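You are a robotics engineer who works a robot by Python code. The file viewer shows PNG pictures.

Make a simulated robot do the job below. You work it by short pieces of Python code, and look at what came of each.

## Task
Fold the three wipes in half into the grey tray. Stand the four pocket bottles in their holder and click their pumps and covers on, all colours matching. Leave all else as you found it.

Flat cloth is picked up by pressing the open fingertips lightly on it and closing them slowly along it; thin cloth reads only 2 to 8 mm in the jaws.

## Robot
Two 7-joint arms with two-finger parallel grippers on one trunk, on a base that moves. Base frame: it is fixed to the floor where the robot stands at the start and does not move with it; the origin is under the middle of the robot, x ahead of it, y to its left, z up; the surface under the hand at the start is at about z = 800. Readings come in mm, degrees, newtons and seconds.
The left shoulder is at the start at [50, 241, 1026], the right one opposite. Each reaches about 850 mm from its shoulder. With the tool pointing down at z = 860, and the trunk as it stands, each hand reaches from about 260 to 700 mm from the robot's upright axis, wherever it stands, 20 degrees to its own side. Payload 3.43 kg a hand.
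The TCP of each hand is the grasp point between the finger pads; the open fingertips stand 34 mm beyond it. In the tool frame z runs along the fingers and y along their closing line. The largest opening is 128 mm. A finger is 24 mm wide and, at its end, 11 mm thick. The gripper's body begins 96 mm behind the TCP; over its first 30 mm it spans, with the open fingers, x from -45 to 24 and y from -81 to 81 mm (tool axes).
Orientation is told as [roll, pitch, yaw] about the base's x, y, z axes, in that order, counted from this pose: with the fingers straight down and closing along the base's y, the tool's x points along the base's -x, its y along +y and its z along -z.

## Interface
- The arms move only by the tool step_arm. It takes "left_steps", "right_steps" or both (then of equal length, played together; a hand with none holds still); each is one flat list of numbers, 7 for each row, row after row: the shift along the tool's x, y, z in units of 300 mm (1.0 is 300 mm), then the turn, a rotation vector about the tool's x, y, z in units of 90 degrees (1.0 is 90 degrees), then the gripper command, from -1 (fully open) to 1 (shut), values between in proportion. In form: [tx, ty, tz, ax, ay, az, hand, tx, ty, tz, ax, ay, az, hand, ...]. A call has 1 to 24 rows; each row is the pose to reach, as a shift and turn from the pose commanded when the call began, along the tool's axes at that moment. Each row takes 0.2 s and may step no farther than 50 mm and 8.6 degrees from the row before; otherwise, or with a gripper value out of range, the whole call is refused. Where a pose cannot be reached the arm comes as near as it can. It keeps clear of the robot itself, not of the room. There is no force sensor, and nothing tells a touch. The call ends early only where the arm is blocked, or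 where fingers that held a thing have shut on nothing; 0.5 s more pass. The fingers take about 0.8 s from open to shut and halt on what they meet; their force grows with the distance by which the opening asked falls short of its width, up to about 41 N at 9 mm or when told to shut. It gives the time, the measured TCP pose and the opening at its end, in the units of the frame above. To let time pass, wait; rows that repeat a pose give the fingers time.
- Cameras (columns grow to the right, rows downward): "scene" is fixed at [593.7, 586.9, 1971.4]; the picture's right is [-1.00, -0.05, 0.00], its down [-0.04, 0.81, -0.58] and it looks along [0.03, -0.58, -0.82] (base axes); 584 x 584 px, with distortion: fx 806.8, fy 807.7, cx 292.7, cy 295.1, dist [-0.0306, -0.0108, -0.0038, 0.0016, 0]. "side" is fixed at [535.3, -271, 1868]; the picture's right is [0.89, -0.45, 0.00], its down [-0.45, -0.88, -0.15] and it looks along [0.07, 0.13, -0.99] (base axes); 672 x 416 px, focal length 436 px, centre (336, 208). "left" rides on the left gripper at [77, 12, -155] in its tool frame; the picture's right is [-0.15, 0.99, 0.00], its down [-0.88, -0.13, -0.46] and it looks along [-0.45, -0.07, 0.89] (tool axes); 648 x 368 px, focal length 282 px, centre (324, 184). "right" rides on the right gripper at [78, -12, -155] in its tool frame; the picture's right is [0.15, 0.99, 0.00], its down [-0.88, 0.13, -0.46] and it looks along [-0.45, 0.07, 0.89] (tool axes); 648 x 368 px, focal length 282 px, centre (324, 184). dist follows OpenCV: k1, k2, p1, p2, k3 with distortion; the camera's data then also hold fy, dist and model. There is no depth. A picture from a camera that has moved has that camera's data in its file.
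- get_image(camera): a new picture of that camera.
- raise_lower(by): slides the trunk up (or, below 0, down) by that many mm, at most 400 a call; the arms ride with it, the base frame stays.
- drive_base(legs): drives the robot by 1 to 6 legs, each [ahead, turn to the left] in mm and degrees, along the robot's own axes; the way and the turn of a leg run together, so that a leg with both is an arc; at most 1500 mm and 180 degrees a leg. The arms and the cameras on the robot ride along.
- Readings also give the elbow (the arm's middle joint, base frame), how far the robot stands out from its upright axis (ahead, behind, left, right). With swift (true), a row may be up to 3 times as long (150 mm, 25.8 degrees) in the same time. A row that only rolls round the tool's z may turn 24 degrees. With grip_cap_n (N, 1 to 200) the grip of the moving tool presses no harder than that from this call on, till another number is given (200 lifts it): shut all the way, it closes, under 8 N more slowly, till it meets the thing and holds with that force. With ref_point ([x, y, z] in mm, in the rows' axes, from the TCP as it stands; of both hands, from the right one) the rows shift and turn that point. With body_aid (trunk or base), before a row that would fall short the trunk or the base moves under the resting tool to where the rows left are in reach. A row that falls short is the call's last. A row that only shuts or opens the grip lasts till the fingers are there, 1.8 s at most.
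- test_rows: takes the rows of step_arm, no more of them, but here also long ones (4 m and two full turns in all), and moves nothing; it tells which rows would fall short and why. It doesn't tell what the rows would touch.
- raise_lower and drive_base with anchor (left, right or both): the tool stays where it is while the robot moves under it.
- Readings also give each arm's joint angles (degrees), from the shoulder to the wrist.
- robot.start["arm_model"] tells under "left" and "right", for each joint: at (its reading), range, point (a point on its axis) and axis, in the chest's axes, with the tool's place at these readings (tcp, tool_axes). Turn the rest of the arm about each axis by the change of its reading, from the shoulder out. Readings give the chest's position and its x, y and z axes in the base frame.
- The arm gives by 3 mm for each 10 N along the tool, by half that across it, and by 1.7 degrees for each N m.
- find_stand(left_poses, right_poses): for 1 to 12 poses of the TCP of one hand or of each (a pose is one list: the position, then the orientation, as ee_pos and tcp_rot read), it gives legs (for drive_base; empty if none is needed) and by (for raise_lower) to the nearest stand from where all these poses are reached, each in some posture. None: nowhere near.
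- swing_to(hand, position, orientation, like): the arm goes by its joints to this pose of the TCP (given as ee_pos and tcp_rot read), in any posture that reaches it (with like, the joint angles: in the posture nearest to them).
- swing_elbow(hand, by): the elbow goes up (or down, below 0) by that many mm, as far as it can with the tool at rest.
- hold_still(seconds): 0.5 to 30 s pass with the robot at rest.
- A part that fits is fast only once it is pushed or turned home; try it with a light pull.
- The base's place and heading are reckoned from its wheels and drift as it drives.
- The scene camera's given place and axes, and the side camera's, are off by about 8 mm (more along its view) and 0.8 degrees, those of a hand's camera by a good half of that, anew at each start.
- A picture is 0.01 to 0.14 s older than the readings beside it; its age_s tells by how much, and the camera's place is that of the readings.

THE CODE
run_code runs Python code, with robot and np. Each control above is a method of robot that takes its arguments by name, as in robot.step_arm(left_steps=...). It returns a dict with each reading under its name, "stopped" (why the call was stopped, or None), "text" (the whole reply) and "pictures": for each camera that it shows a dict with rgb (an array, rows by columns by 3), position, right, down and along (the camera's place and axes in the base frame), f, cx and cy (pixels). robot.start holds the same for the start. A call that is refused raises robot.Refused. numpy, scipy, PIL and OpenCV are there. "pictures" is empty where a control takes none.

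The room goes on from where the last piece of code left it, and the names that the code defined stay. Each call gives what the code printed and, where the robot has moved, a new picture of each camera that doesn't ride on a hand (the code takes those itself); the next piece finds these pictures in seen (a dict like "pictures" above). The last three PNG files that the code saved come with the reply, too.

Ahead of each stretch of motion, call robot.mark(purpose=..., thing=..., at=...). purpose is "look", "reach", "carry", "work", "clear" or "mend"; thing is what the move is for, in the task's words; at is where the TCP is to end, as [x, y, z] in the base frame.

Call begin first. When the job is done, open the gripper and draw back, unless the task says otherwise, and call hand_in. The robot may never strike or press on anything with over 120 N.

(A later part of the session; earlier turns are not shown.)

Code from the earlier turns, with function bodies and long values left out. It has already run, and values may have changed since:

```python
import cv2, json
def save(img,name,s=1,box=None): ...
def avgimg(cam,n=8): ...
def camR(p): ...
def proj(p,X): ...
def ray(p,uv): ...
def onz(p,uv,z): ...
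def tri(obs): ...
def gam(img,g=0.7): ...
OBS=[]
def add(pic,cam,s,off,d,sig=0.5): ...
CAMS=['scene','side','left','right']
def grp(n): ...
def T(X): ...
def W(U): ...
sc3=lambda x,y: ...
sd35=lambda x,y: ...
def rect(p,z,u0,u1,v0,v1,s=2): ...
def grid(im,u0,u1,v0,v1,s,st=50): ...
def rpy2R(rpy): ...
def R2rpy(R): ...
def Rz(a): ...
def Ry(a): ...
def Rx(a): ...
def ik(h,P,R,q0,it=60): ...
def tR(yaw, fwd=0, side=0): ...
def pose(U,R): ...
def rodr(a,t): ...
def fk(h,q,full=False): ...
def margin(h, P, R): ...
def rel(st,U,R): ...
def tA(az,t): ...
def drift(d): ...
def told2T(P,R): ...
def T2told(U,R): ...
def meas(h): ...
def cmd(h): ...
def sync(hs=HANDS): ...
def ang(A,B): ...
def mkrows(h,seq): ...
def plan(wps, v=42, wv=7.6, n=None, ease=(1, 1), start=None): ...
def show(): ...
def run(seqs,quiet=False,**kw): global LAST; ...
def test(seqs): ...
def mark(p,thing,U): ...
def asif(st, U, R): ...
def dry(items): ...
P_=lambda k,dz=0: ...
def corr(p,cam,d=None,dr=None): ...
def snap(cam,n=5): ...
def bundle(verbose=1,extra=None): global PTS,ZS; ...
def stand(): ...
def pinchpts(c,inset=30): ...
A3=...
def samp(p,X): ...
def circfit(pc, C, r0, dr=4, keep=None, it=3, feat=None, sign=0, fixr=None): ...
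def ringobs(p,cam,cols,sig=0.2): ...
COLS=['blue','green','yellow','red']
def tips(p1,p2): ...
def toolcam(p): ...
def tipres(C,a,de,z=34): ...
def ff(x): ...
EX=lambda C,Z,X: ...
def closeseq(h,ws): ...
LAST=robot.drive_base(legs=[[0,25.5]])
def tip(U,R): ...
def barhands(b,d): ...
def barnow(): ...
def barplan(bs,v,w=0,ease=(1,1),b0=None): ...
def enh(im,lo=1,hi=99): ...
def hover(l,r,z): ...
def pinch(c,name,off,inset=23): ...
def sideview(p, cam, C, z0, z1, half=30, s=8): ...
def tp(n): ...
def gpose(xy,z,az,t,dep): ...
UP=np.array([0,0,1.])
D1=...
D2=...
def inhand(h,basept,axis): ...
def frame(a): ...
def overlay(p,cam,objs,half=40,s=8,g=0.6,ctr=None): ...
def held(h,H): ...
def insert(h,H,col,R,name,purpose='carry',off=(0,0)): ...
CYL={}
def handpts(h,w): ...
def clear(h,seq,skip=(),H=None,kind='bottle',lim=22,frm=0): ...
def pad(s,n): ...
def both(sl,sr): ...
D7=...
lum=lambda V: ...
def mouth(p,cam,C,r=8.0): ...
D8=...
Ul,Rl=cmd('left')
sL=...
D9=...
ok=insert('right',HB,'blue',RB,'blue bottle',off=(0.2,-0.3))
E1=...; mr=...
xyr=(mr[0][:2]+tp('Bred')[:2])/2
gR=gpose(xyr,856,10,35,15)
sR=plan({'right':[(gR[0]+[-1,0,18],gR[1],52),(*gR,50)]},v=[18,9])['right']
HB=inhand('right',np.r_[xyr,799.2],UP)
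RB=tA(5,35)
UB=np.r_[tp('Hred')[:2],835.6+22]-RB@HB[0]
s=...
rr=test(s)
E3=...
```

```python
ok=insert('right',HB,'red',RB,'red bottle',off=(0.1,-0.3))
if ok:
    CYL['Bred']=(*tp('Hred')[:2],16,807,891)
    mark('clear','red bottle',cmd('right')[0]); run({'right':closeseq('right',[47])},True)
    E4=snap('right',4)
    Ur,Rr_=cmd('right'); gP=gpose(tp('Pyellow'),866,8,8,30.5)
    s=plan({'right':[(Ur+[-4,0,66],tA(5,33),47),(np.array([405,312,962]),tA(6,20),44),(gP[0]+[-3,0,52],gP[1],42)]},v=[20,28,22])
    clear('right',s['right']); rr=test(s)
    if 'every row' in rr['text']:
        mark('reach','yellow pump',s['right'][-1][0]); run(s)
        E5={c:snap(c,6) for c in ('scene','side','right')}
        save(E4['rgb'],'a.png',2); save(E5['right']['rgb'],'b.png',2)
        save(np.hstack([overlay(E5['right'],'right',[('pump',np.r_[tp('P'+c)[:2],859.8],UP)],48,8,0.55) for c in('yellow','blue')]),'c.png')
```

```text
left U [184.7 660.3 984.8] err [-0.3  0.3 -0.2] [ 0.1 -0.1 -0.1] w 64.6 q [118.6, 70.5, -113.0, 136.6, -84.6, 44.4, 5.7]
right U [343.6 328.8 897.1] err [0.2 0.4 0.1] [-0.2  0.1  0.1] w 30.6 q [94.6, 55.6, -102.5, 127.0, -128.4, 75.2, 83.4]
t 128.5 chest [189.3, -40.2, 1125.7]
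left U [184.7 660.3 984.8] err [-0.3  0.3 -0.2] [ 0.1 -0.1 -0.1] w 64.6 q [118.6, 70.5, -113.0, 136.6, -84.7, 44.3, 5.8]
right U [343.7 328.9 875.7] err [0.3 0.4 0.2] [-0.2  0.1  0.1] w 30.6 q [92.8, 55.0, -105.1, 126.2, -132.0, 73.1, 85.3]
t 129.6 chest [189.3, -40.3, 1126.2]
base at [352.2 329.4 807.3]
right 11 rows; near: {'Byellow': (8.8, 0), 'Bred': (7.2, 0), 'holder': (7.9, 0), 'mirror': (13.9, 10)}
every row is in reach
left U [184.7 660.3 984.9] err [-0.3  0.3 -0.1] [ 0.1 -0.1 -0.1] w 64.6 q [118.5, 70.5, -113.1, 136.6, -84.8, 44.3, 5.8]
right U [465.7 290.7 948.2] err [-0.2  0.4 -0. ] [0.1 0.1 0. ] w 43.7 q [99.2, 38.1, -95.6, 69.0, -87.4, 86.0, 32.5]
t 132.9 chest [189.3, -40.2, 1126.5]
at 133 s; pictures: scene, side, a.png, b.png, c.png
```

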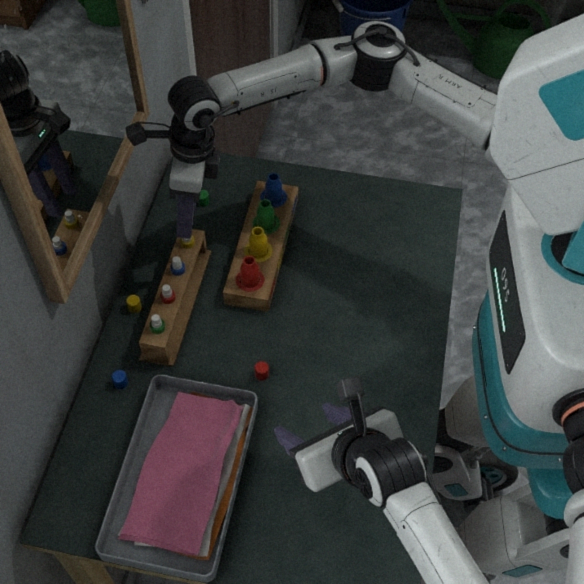

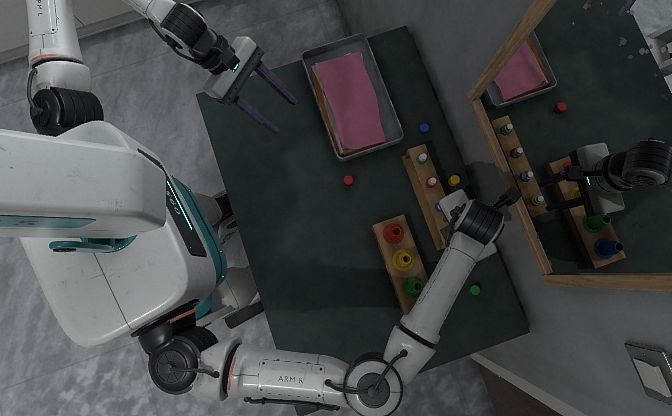

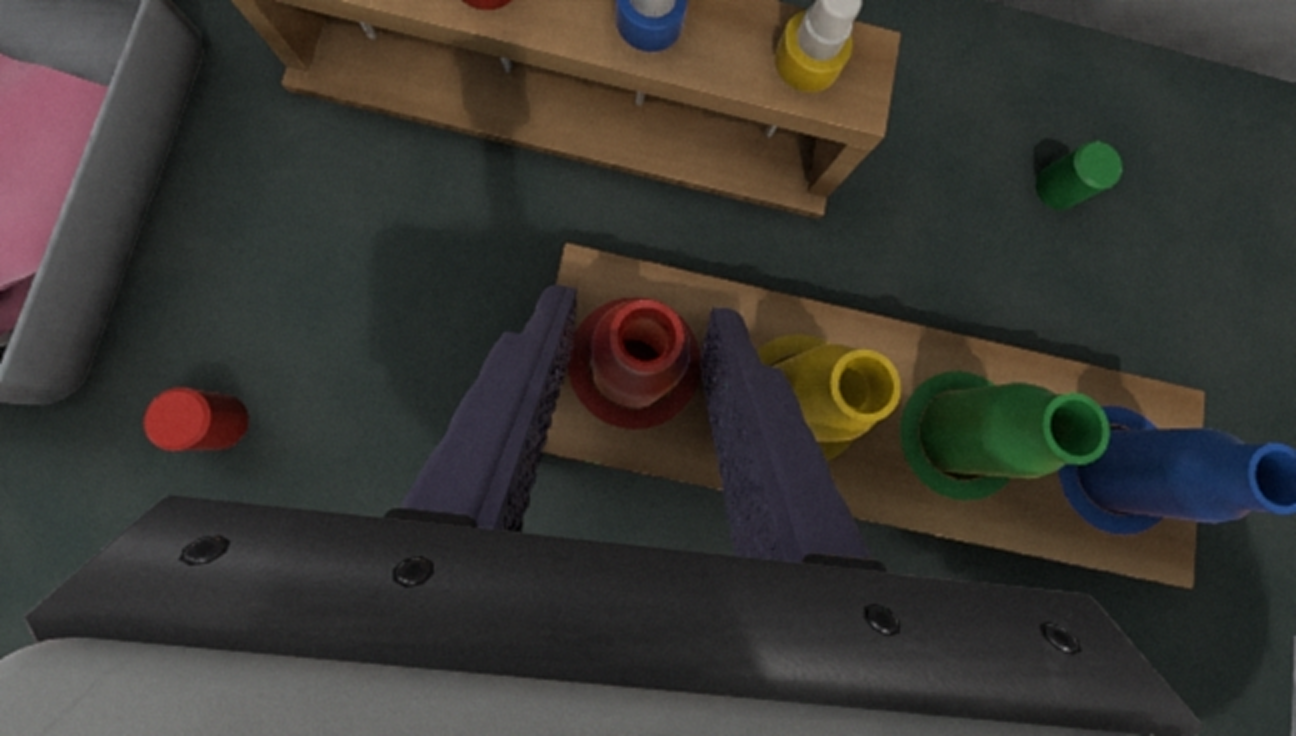

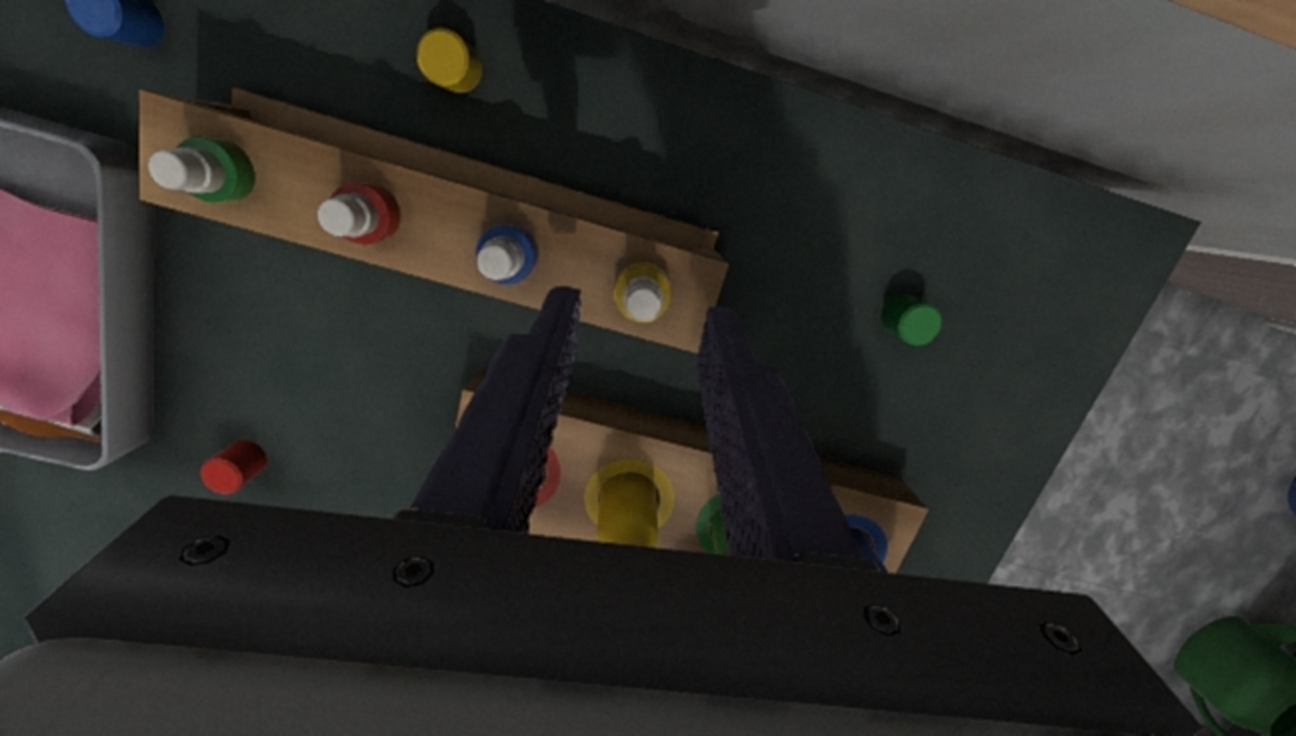

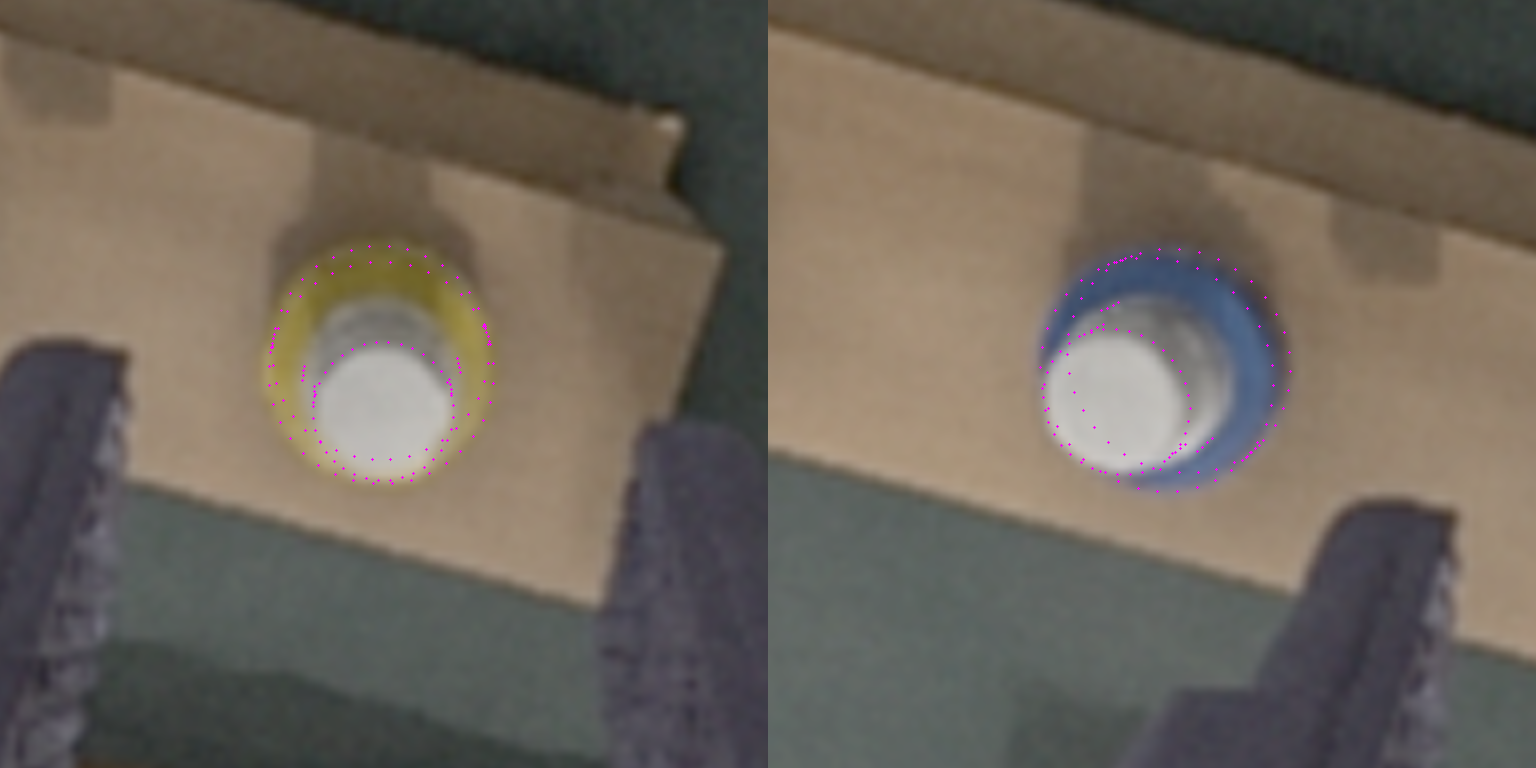

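```python
_grp=grp
def grp(n): return 'M' if n[0]=='M' else _grp(n)
def cobs(name,p,cam,C,r,sig=0.25,feat=lum,sign=1,dr=2.5,minn=45):
    pc=corr(p,cam); Cc,rr_,e,n=circfit(pc,C,r,dr,feat=feat,sign=sign)
    good=n>=minn and abs(rr_-r)<0.9
    print(name,cam,T(Cc).round(1),round(rr_,2),round(e,2),n,'' if good else 'skip')
    if good:
        OBS[:]=[o for o in OBS if not(o[0]==name and o[1] is p)]; OBS.append((name,p,cam,proj(pc,Cc)[0],sig))
M0={c:W(np.r_[tp('H'+c)[:2],890.3]) for c in COLS}
for p,cam,cs in[(D7['left'],'left',['green']),(D8['left'],'left',['green','yellow']),(D9['right'],'right',['green','yellow']),(E1,'right',['blue','green','yellow']),(E3['right'],'right',['blue','green','yellow']),(E4,'right',['green','yellow','red']),(E5['scene'],'scene',COLS)]:
    for c in cs: cobs('M'+c,p,cam,M0[c],8.2,0.3)
white=lambda V:V.min(2)
for p,cam,cs in[(E5['right'],'right',COLS),(E3['right'],'right',['yellow','blue']),(D7['left'],'left',['yellow','blue']),(D1['right'],'right',COLS)]:
    for c in cs: cobs('P'+c,p,cam,PTS['P'+c],7.0,0.35,white,-1,2)
add(E5['right'],'right',2,(0,0),dict(Cyellow=(443,56),Cgreen=(920,324),Cred=(222,474),r_fr=(728,264),r_fl=(140,90),r_nl=(140,200),h_fr=(928,511)),0.45)
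add(E3['right'],'right',2,(0,0),dict(Cgreen=(1019,211),Cred=(260,423),h_fr=(1100,400),h_nr=(1086,560),r_fr=(845,110)),0.45)
add(E4,'right',2,(0,0),dict(Cgreen=(1099,165),Cred=(178,420),h_fr=(1205,392),h_nr=(1194,586),h_fl=(566,243),r_fr=(899,33)),0.45)
bundle(2,EX)
```

```text
Mgreen left [352.6 197.5 890.3] 8.23 0.15 80 
Mgreen left [352.4 197.7 890.3] 8.25 0.1 90 
Myellow left [351.2 263.2 890.3] 8.22 0.13 82 
Mgreen right [353.3 198.5 890.3] 8.14 0.19 87 
Myellow right [352.  263.9 890.3] 8.25 0.12 90 
Mblue right [351.8 131.8 890.3] 8.29 0.09 63 
Mgreen right [353.3 198.5 890.3] 8.24 0.12 87 
Myellow right [352.  263.8 890.3] 8.28 0.06 90 
Mblue right [351.3 131.8 890.3] 8.21 0.11 90 
Mgreen right [352.8 198.5 890.3] 8.26 0.13 84 
Myellow right [351.8 263.9 890.3] 8.22 0.18 86 
Mgreen right [353.1 198.6 890.3] 8.3 0.09 90 
Myellow right [352.  264.2 890.3] 8.3 0.11 87 
Mred right [352.1 329.6 890.3] 8.3 0.08 63 
Mblue scene [351.2 132.2 890.3] 7.77 0.23 90 
Mgreen scene [352.6 199.4 890.3] 7.73 0.35 90 
Myellow scene [351.3 265.2 890.3] 7.37 0.29 90 
Mred scene [351.6 330.3 890.3] 7.7 0.22 90 
Pblue right [473.2 351.9 888.7] 6.59 0.16 81 
Pgreen right [473.5 473.6 888.6] 6.53 0.12 90 
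Pyellow right [472.9 290.9 888.8] 6.67 0.17 89 
Pred right [473.4 412.8 888.7] 6.64 0.13 84 
Pyellow right [474.  290.6 888.8] 6.87 0.17 72 
Pblue right [474.2 351.4 888.7] 6.81 0.11 67 
Pyellow left [473.5 289.8 888.8] 6.9 0.12 70 
Pblue left [473.5 350.6 888.7] 7.0 0.15 64 
Pblue right [473.9 351.1 888.7] 6.65 0.15 79 
Pgreen right [474.4 473.2 888.6] 6.6 0.18 73 
Pyellow right [473.7 290.2 888.8] 6.61 0.14 86 
Pred right [474.3 412.1 888.7] 6.56 0.19 71 
cost 135.9 904
scene [ 7.02  6.22  0.67 -0.28 -0.49  0.48] [2.65 2.6  1.49 0.1  0.11 0.08]
side [ 1.95 -0.05 -5.08 -0.14  0.37 -0.46] [3.01 2.77 0.94 0.14 0.16 0.08]
left [ 5.04  4.07 -0.29  0.11 -0.32 -0.17] [0.25 0.28 0.34 0.06 0.05 0.04]
right [ 2.83 -1.74  0.87 -0.05  0.01 -0.05] [0.22 0.26 0.31 0.05 0.04 0.04]
stand 1 [ 1.74  3.8   0.2   0.04 -0.03  0.41]
stand 2 [ 0.79  0.97 -0.23  0.04  0.03  0.11]
{'B': (882.5, 0.6), 'C': (822.9, 0.5), 'M': (890.1, 0.6), 'P': (889.4, 0.5), 'cloth': (801.4, 0.5), 'holder': (835.8, 0.4), 'rack': (859.5, 0.5), 'table': (799.2, 0.7)}
  outlier left h_fl [1.4 0.6]
  outlier right Cgreen [-1.6  0.1]
Bblue [540.4, 71.7, 882.6]; Bgreen [385.6, 433.1, 882.7]; Bred [537.4, 489.5, 882.3]; Byellow [538.9, 699.6, 882.5]; Cblue [520.2, 553.9, 822.9]; Cgreen [488.9, 141.1, 823.1]; Cred [296.0, 491.5, 822.5]; Cyellow [543.5, 405.0, 823.3]; Hblue [351.5, 131.9, 836.0]; Hgreen [351.8, 197.9, 835.9]; Hred [352.0, 329.7, 835.7]; Hyellow [351.8, 263.8, 836.1]; Mblue [351.4, 131.9, 890.1]; Mgreen [352.9, 198.6, 890.2]; Mred [351.9, 329.7, 890.0]; Myellow [351.7, 264.1, 890.0]; Pblue [473.2, 351.7, 889.4]; Pgreen [473.5, 473.1, 889.3]; Pred [473.5, 412.4, 889.5]; Pyellow [473.1, 291.0, 889.5]; h_fl [392.0, 365.3, 835.5]; h_fr [391.1, 96.3, 835.9]; h_nl [312.0, 365.6, 835.9]; h_nr [312.3, 95.9, 835.8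]; o_fl [272.4, 268.1, 801.5]; o_fr [268.4, 18.8, 801.5]; o_nl [20.7, 275.4, 801.0]; o_nr [16.0, 26.0, 801.4]; p_fl [273.6, 821.8, 801.5]; p_fr [269.1, 572.3, 801.2]; p_nl [21.1, 828.8, 801.5]; p_nr [16.7, 579.2, 801.7]; r_fl [495.3, 506.3, 859.5]; r_fr [494.9, 257.7, 859.3]; r_nl [451.4, 506.3, 859.6]; t_nl [-0.0, 841.2, 799.0]; t_nr [-0.9, 4.3, 799.4]; w_fl [272.9, 545.0, 801.5]; w_fr [268.6, 295.2, 801.4]; w_nl [20.7, 552.1, 801.2]; w_nr [16.4, 302.2, 801.5]
at 133 s; pictures: none, as the robot has not moved
```

```python
ZR=859.6
def take_pump(c,az,t,azp=None):
    global HP,RP
    xy=tp('P'+c)[:2]; g=gpose(xy,866.0+max(0,t-8)*0.2,az,t,30.5)
    e=meas('right')[0]-cmd('right')[0]; g=(g[0]-np.r_[e[:2],0],g[1])
    s=plan({'right':[(g[0]+10*UP,g[1],42),(*g,40)]},v=[16,7])['right']; s.append((*g,0))
    clear('right',s,lim=8)
    mark('reach',c+' pump',g[0]); run({'right':s},grip_cap_n=200)
    assert 20<LAST['right_width']<27
    HP=inhand('right',np.r_[xy,ZR],UP); HP[0][1]=0; print(HP)
    pic=snap('right',4)
    RP=tA(az if azp is None else azp,t); U=np.r_[tp('M'+c)[:2],890.1+52+15]-RP@HP[0]
    mid=(g[0]*0.7+U*0.3); mid[2]=U[2]+10
    s=plan({'right':[(g[0]+66*UP,g[1],0),(mid,g[1],0),(U,RP,0)]},v=[18,24,28])
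    CYL.pop('P'+c); clear('right',s['right'],(),HP,'pump',frm=6); rr=test(s)
    assert 'every row' in rr['text']
    mark('carry',c+' pump',U); run(s)
    return pic
F1=take_pump('yellow',8,8)
F2={c:snap(c,6) for c in ('scene','side','right')}
ob=[('pump',*held('right',HP)),('bottle',np.r_[tp('Myellow')[:2],807.1],UP)]; print(held('right',HP))
save(np.hstack([overlay(F2['right'],'right',ob,64,6,0.5,held('right',HP)[0]-15*UP),overlay(F2['scene'],'scene',ob,48,8,0.6,held('right',HP)[0]-35*UP)]),'a.png'); save(F2['right']['rgb'],'b.png',2); save(F1['rgb'],'c.png',2)
```

```text
right 7 rows; near: {'rack': (0.9, 6), 'Pyellow': (7.4, 5)}
left U [184.8 660.7 984.9] err [-0.3  0.4 -0.1] [ 0.1 -0.1 -0.1] w 64.6 q [118.5, 70.5, -113.1, 136.6, -84.8, 44.3, 5.8]
right U [469.3 290.6 896.3] err [0.2 0.5 0.1] [ 0.   0.  -0.1] w 23.0 q [94.2, 38.1, -96.8, 69.0, -89.8, 80.6, 32.9]
t 134.9 chest [189.3, -40.2, 1126.5]
(array([-1.29004447,  0.        , 36.84767585]), array([ 0.13865997, -0.00061467, -0.99033986]))
right 11 rows; near: {'Byellow': (13.1, 10)}
every row is in reach
left U [184.8 660.8 984.8] err [-0.3  0.5 -0.2] [ 0.1 -0.  -0.1] w 64.6 q [118.6, 70.6, -113.0, 136.6, -84.6, 44.4, 5.7]
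right U [347.8 264.3 994. ] err [-0.1  0.7  0.3] [ 0.   0.  -0.1] w 23.0 q [107.3, 56.2, -93.8, 102.0, -84.3, 93.0, 47.6]
t 137.6 chest [189.3, -40.2, 1125.7]
(array([351.60750084, 264.83696921, 957.35855567]), array([0., 0., 1.]))
at 138 s; pictures: scene, side, a.png, b.png, c.png
```

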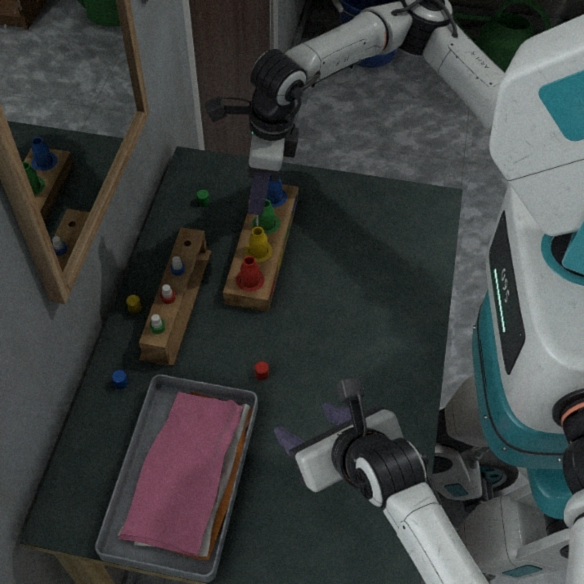

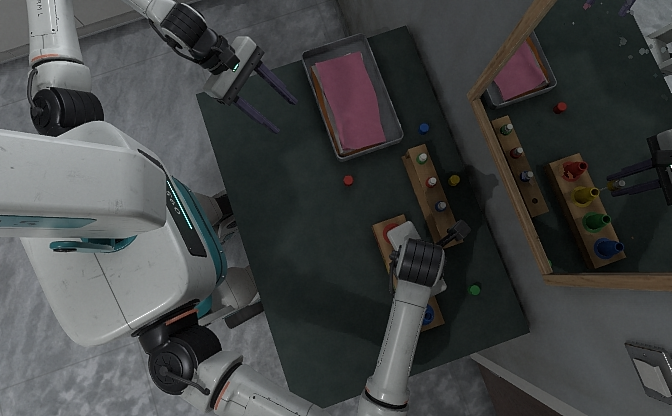

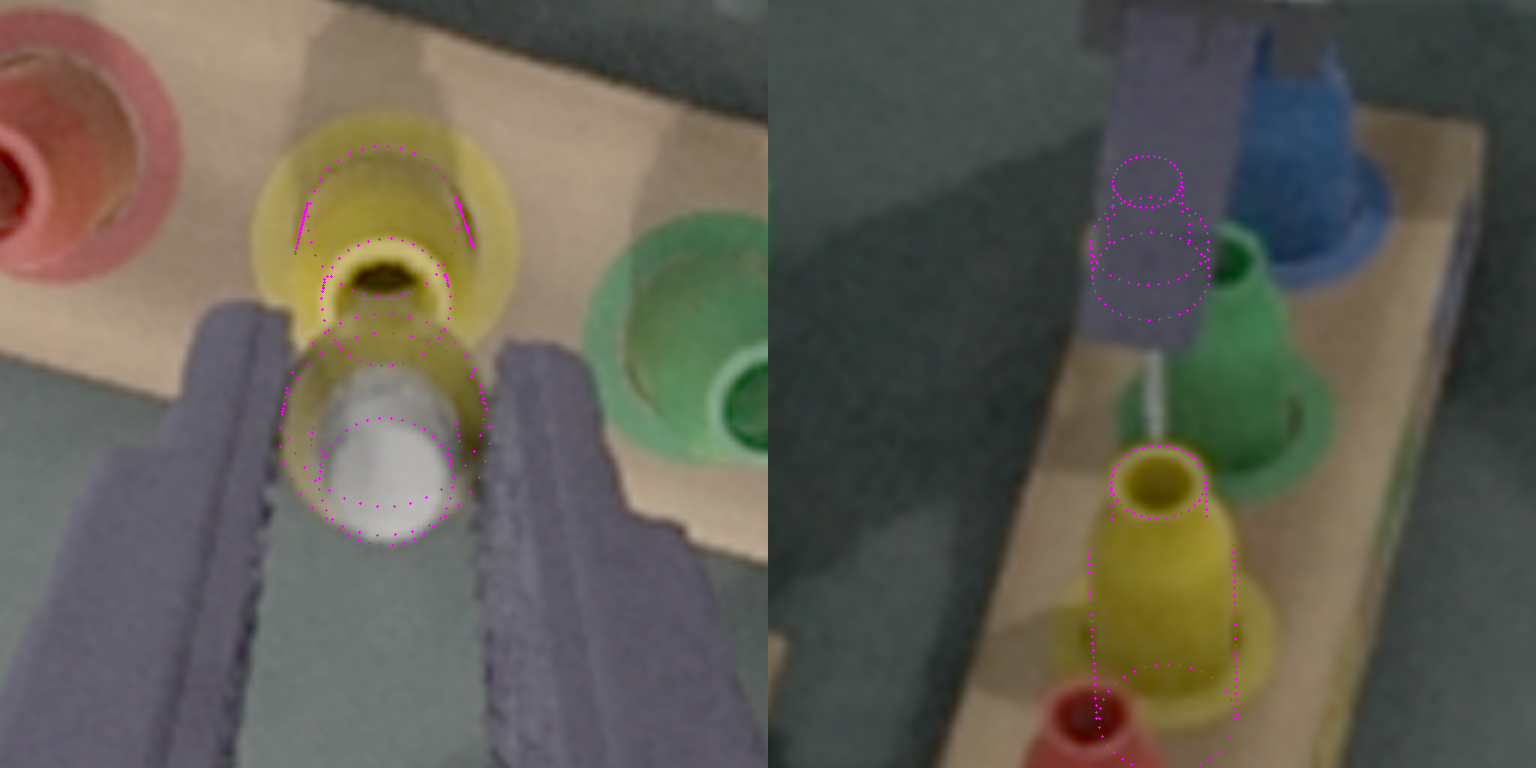

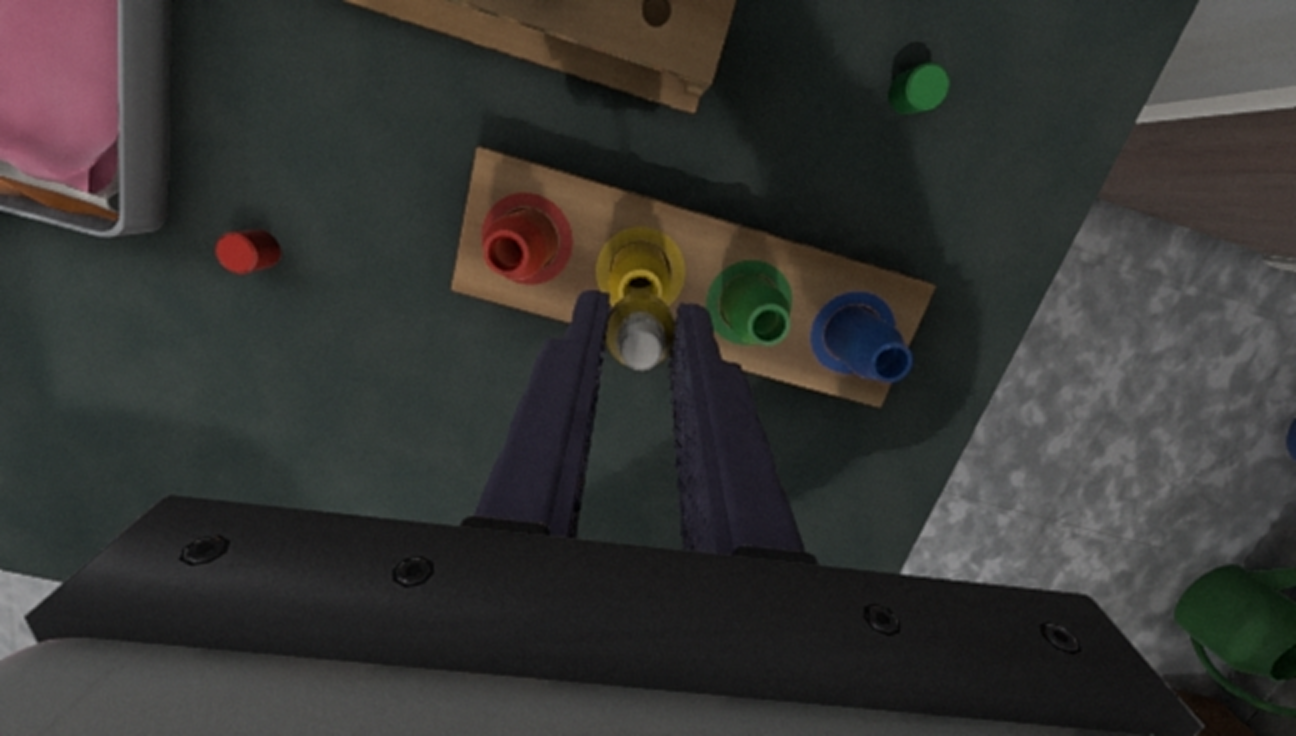

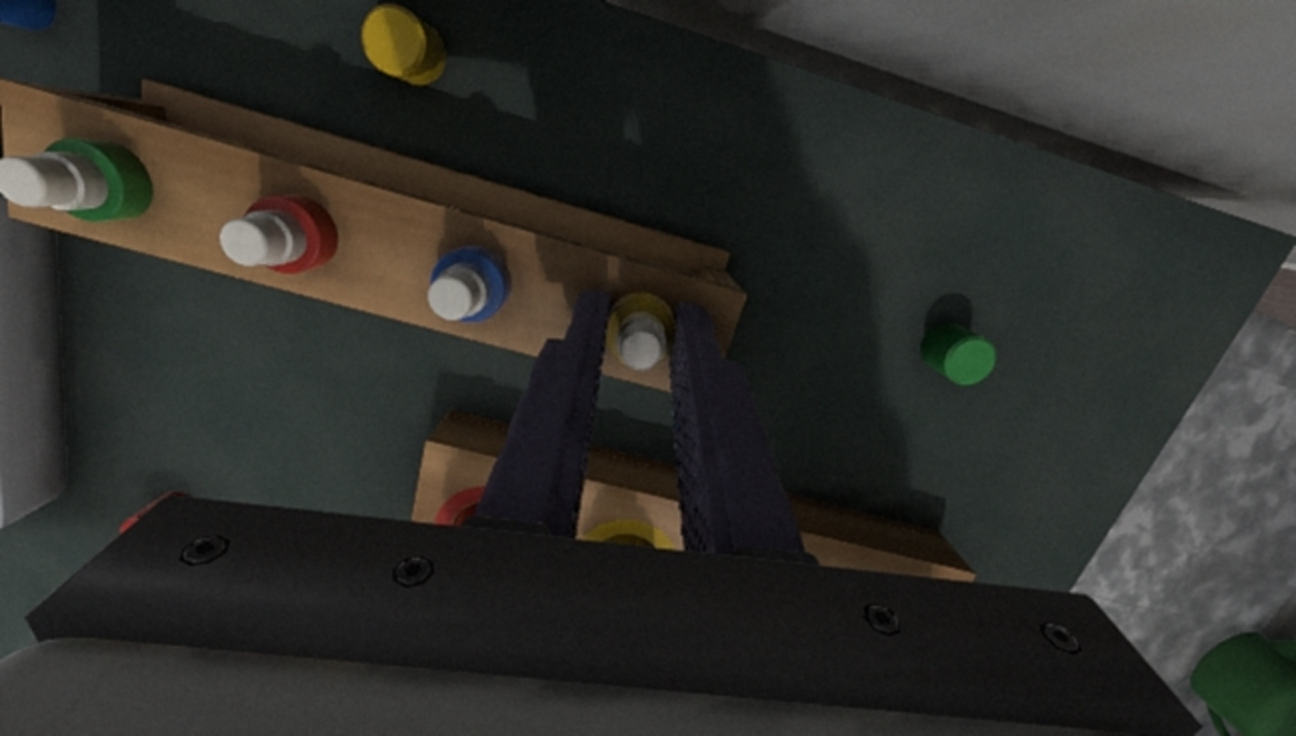

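```python
ZM=890.1
def seat_setup(xy,H,R):
    e=meas('right')[0]-cmd('right')[0]
    return (lambda z:np.r_[np.array(xy)-e[:2],z]-R@H[0]),e
def rep(H):
    B,a=held('right',H); e=meas('right')[0]-cmd('right')[0]; print('part base',B.round(1),'axis',a.round(3),'give',e.round(1),'~N',round(e[2]/0.3,1),'w',LAST['right_width']); return B,e
print(mouth(F2['right'],'right',PTS['Myellow'])[0],mouth(F2['right'],'right',PTS['Mred'])[0],mouth(F2['right'],'right',PTS['Mgreen'])[0],mouth(F2['right'],'right',PTS['Mblue'])[0])
Pz,e0=seat_setup(tp('Myellow')[:2],HP,RP)
mark('work','yellow pump',Pz(ZM-9))
run(plan({'right':[(Pz(ZM+45),RP,0),(Pz(ZM+6),RP,0),(Pz(ZM-6),RP,0)]},v=[12,16,5]),True); rep(HP)
F3={c:snap(c,6) for c in ('scene','side','right')}
ob=[('pump',*held('right',HP)),('bottle',np.r_[tp('Myellow')[:2],807.1],UP)]
save(np.hstack([overlay(F3['right'],'right',ob,48,8,0.5,held('right',HP)[0]),overlay(F3['scene'],'scene',ob,32,12,0.6,held('right',HP)[0]-15*UP)]),'a.png')
```

```text
[350.09609726 263.80120621 890.01478542] [351.31166298 329.70502898 890.03457838] [352.46251706 198.56262105 890.21053188] [351.05187654 131.91331633 890.10374177]
part base [352.7 264.1 891.3] axis [-0.01  -0.001  1.   ] give [0.5 0.7 7.2] ~N 23.9 w 23.0
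at 140 s; pictures: scene, side, a.png
```

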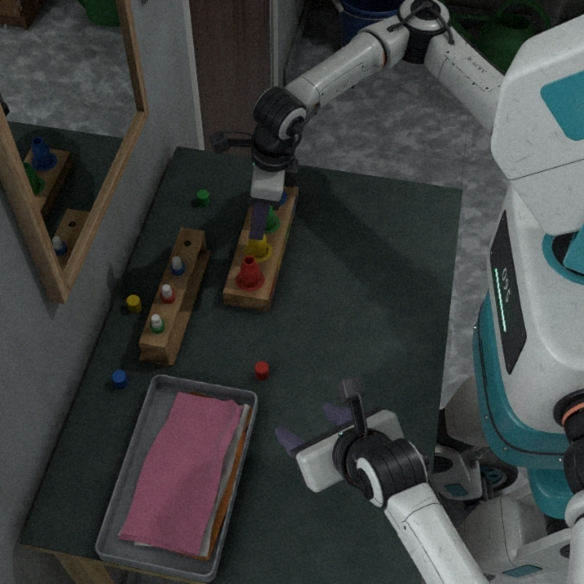

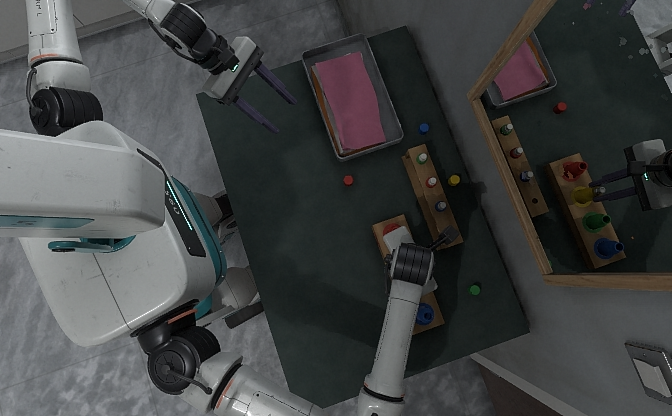

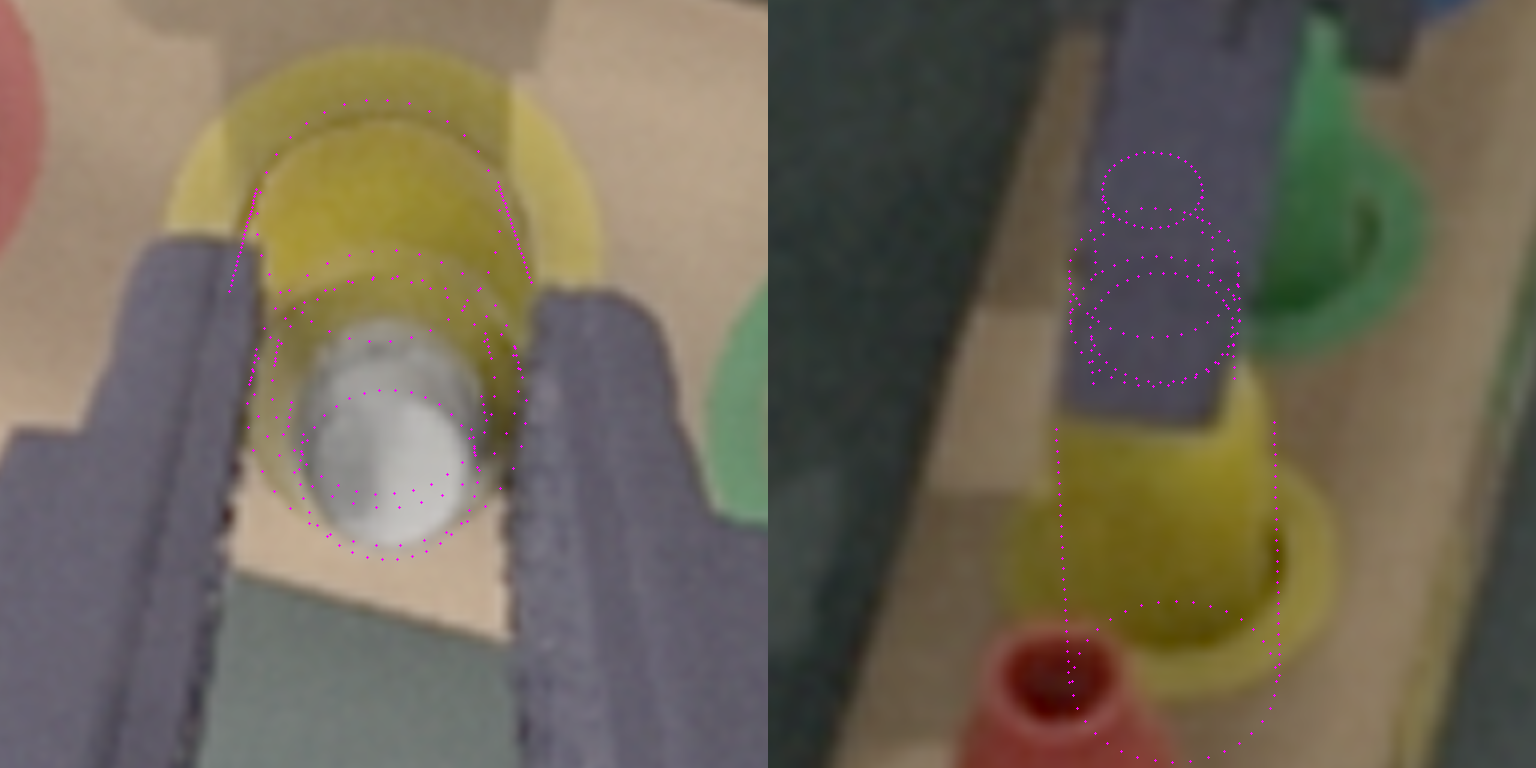

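```python
ctr=W([473.1,291,859.5]); 
print('rack hole',circfit(corr(F2['scene'],'scene'),ctr,7,3,feat=lum,sign=1)[1:],circfit(corr(F2['right'],'right'),ctr,7,3,feat=lum,sign=1,keep=lambda a:(a>110)&(a<250))[1:])
save(np.vstack([cv2.resize(gam(D2['right']['rgb'],.5)[0:60,350:550],None,fx=7,fy=7,interpolation=cv2.INTER_CUBIC),cv2.resize(gam(A3['left']['rgb'],.5)[195:315,0:200],None,fx=7,fy=7,interpolation=cv2.INTER_CUBIC)]),'a.png')
s1=snap('side',16)
save(np.hstack([cv2.resize(gam(p['rgb'],.55)[155:225,560:640],None,fx=10,fy=10,interpolation=cv2.INTER_CUBIC) for p in (F2['side'],s1)]),'b.png')
```

```text
rack hole (np.float64(6.197126314664738), np.float64(0.16411918791437183), 90) (np.float64(6.4360134310862955), np.float64(0.07181370721153474), 35)
at 140 s; pictures: a.png, b.png
```

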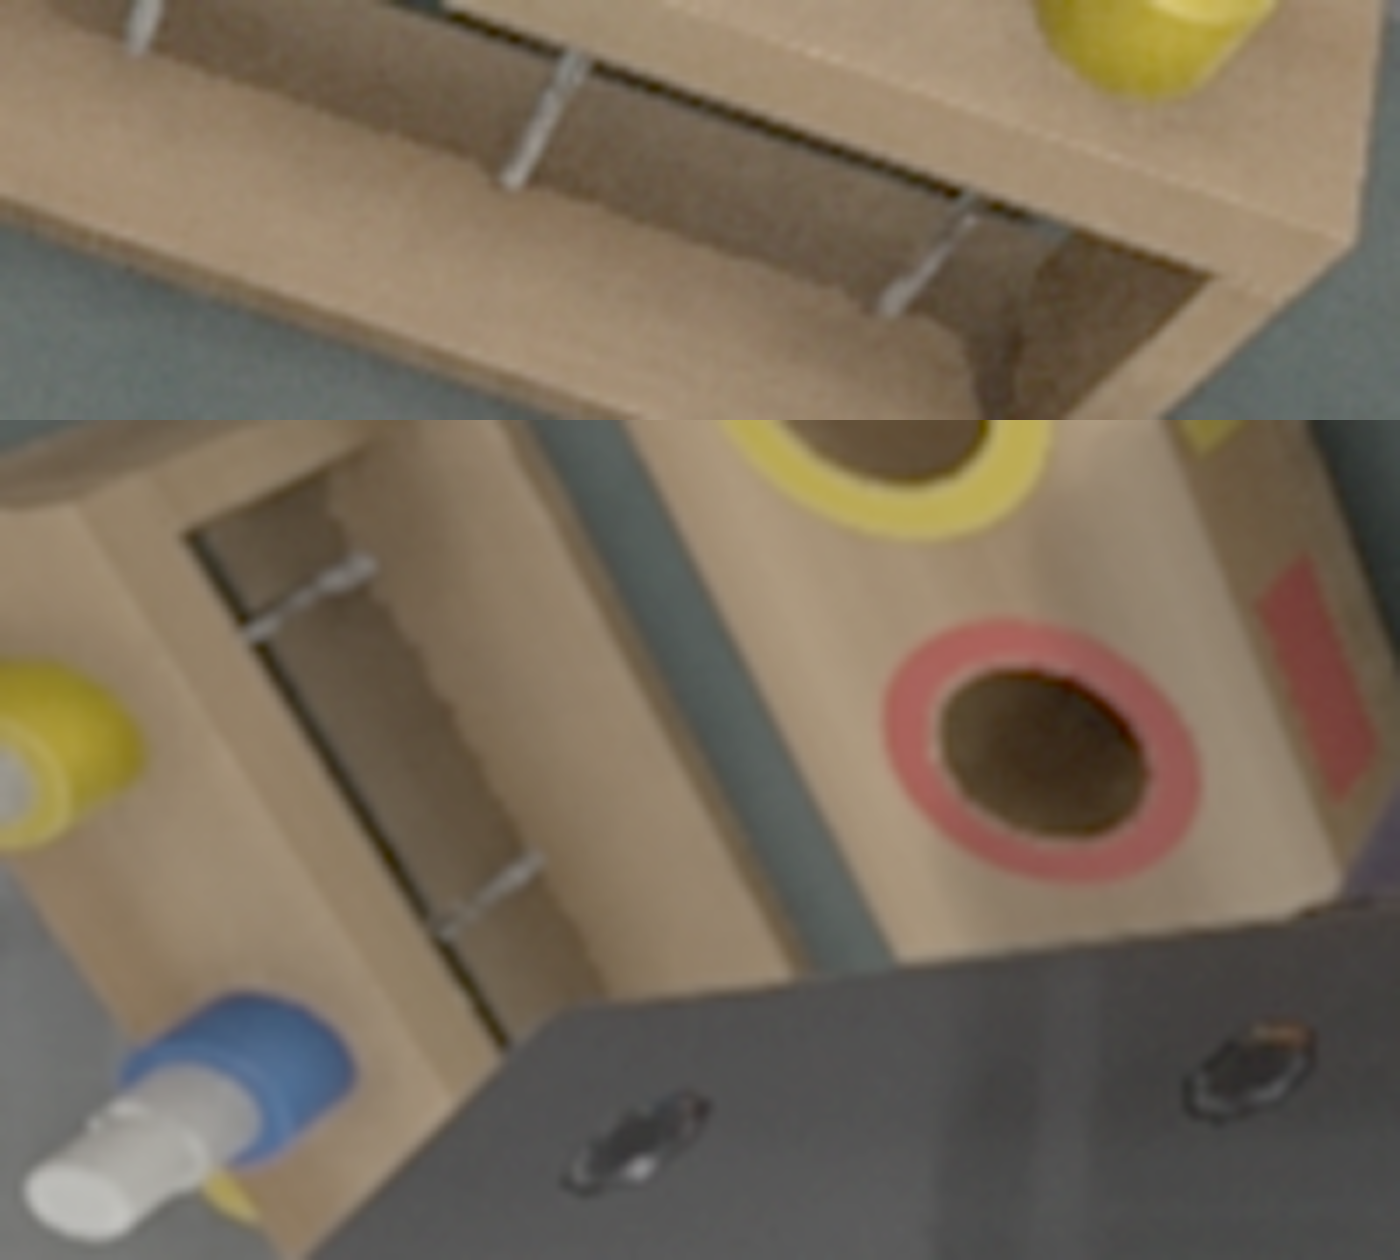

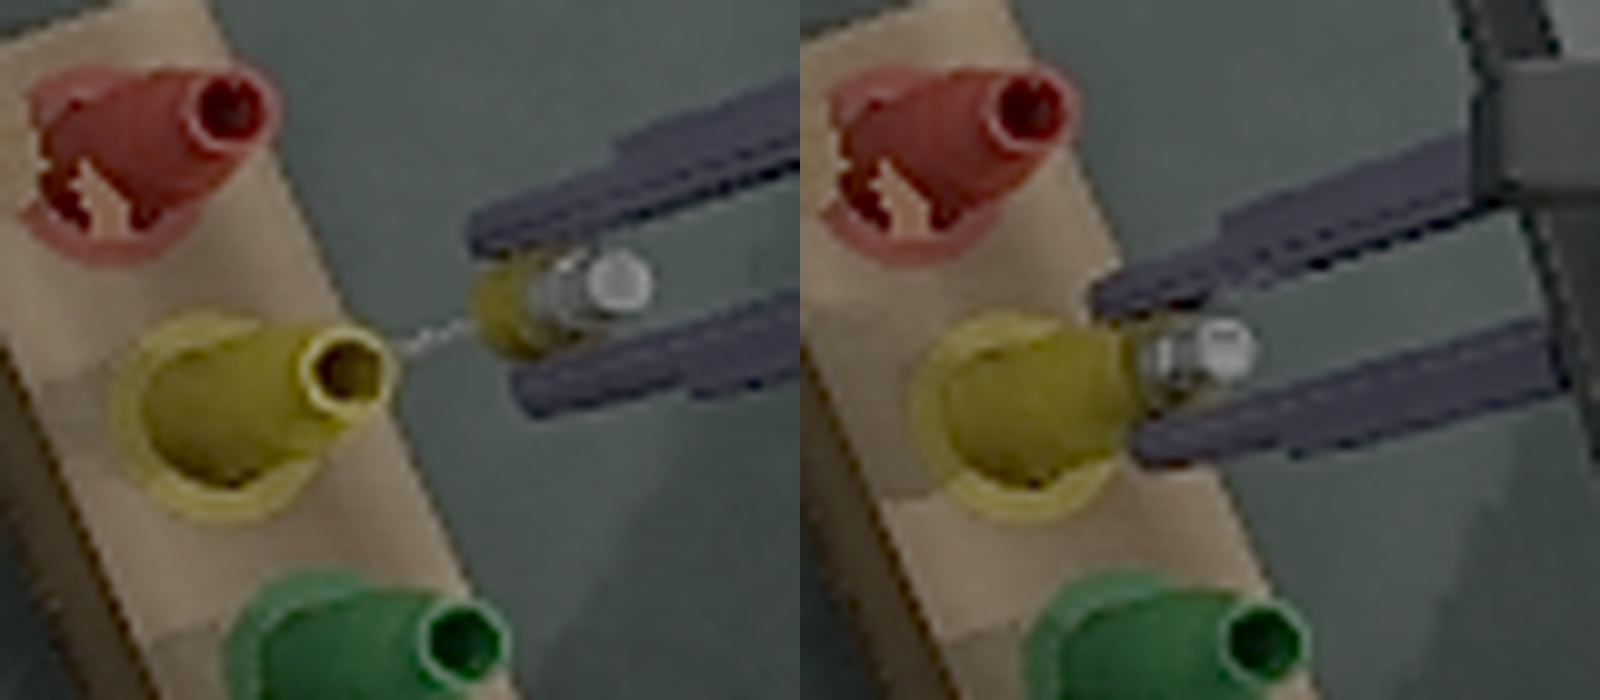

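```python
off=np.array([-0.6,0,0])
mark('work','yellow pump',Pz(ZM-9))
run({'right':[(Pz(z)+off,RP,0) for z in (ZM-1,ZM+2)]},True); rep(HP)
run({'right':[(Pz(z)+off,RP,0) for z in (ZM+1,ZM,ZM-1.2,ZM-2.5)]},True); rep(HP)
```

```text
part base [351.6 263.8 891.9] axis [-0.002  0.001  1.   ] give [ 0.4  0.5 -0.2] ~N -0.8 w 23.0
part base [352.  264.3 891.6] axis [-0.005 -0.001  1.   ] give [0.7 1.  4. ] ~N 13.2 w 23.0
at 141 s; pictures: scene, side
```

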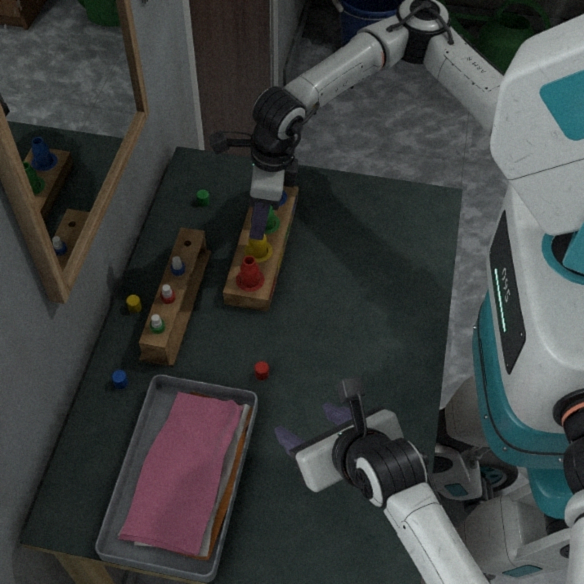

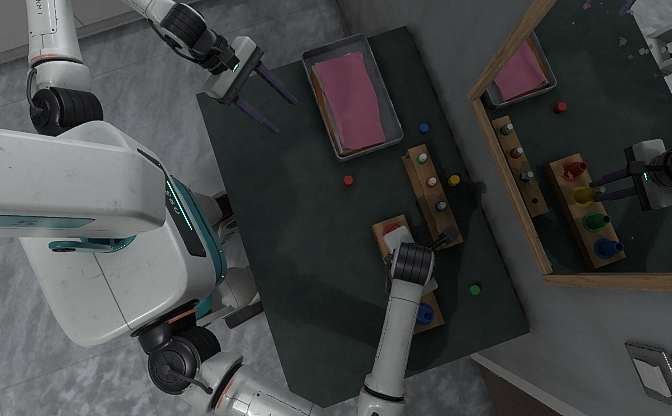

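```python
off=np.array([-0.9,-0.1,0])
run({'right':[(Pz(z)+off,RP,0) for z in (ZM-4.5,ZM-6.5,ZM-8.5)]},True); B,e=rep(HP)
if B[2]>ZM-3:
    run({'right':[(Pz(z)+off,RP,0) for z in (ZM-10.5,ZM-12.5)]},True); B,e=rep(HP)
F4={c:snap(c,6) for c in ('scene','side','right')}
ob=[('pump',*held('right',HP)),('bottle',np.r_[tp('Myellow')[:2],807.1],UP)]
save(np.hstack([overlay(F4['right'],'right',ob,48,8,0.5,held('right',HP)[0]),overlay(F4['scene'],'scene',ob,32,12,0.6,held('right',HP)[0]-15*UP)]),'a.png')
```

```text
part base [351.9 264.1 890.4] axis [-0.009  0.     1.   ] give [0.7 0.8 8.8] ~N 29.2 w 23.0
part base [352.5 264.4 890.2] axis [-0.014 -0.     1.   ] give [ 1.2  1.2 12.6] ~N 41.9 w 23.0
at 143 s; pictures: scene, side, a.png
```

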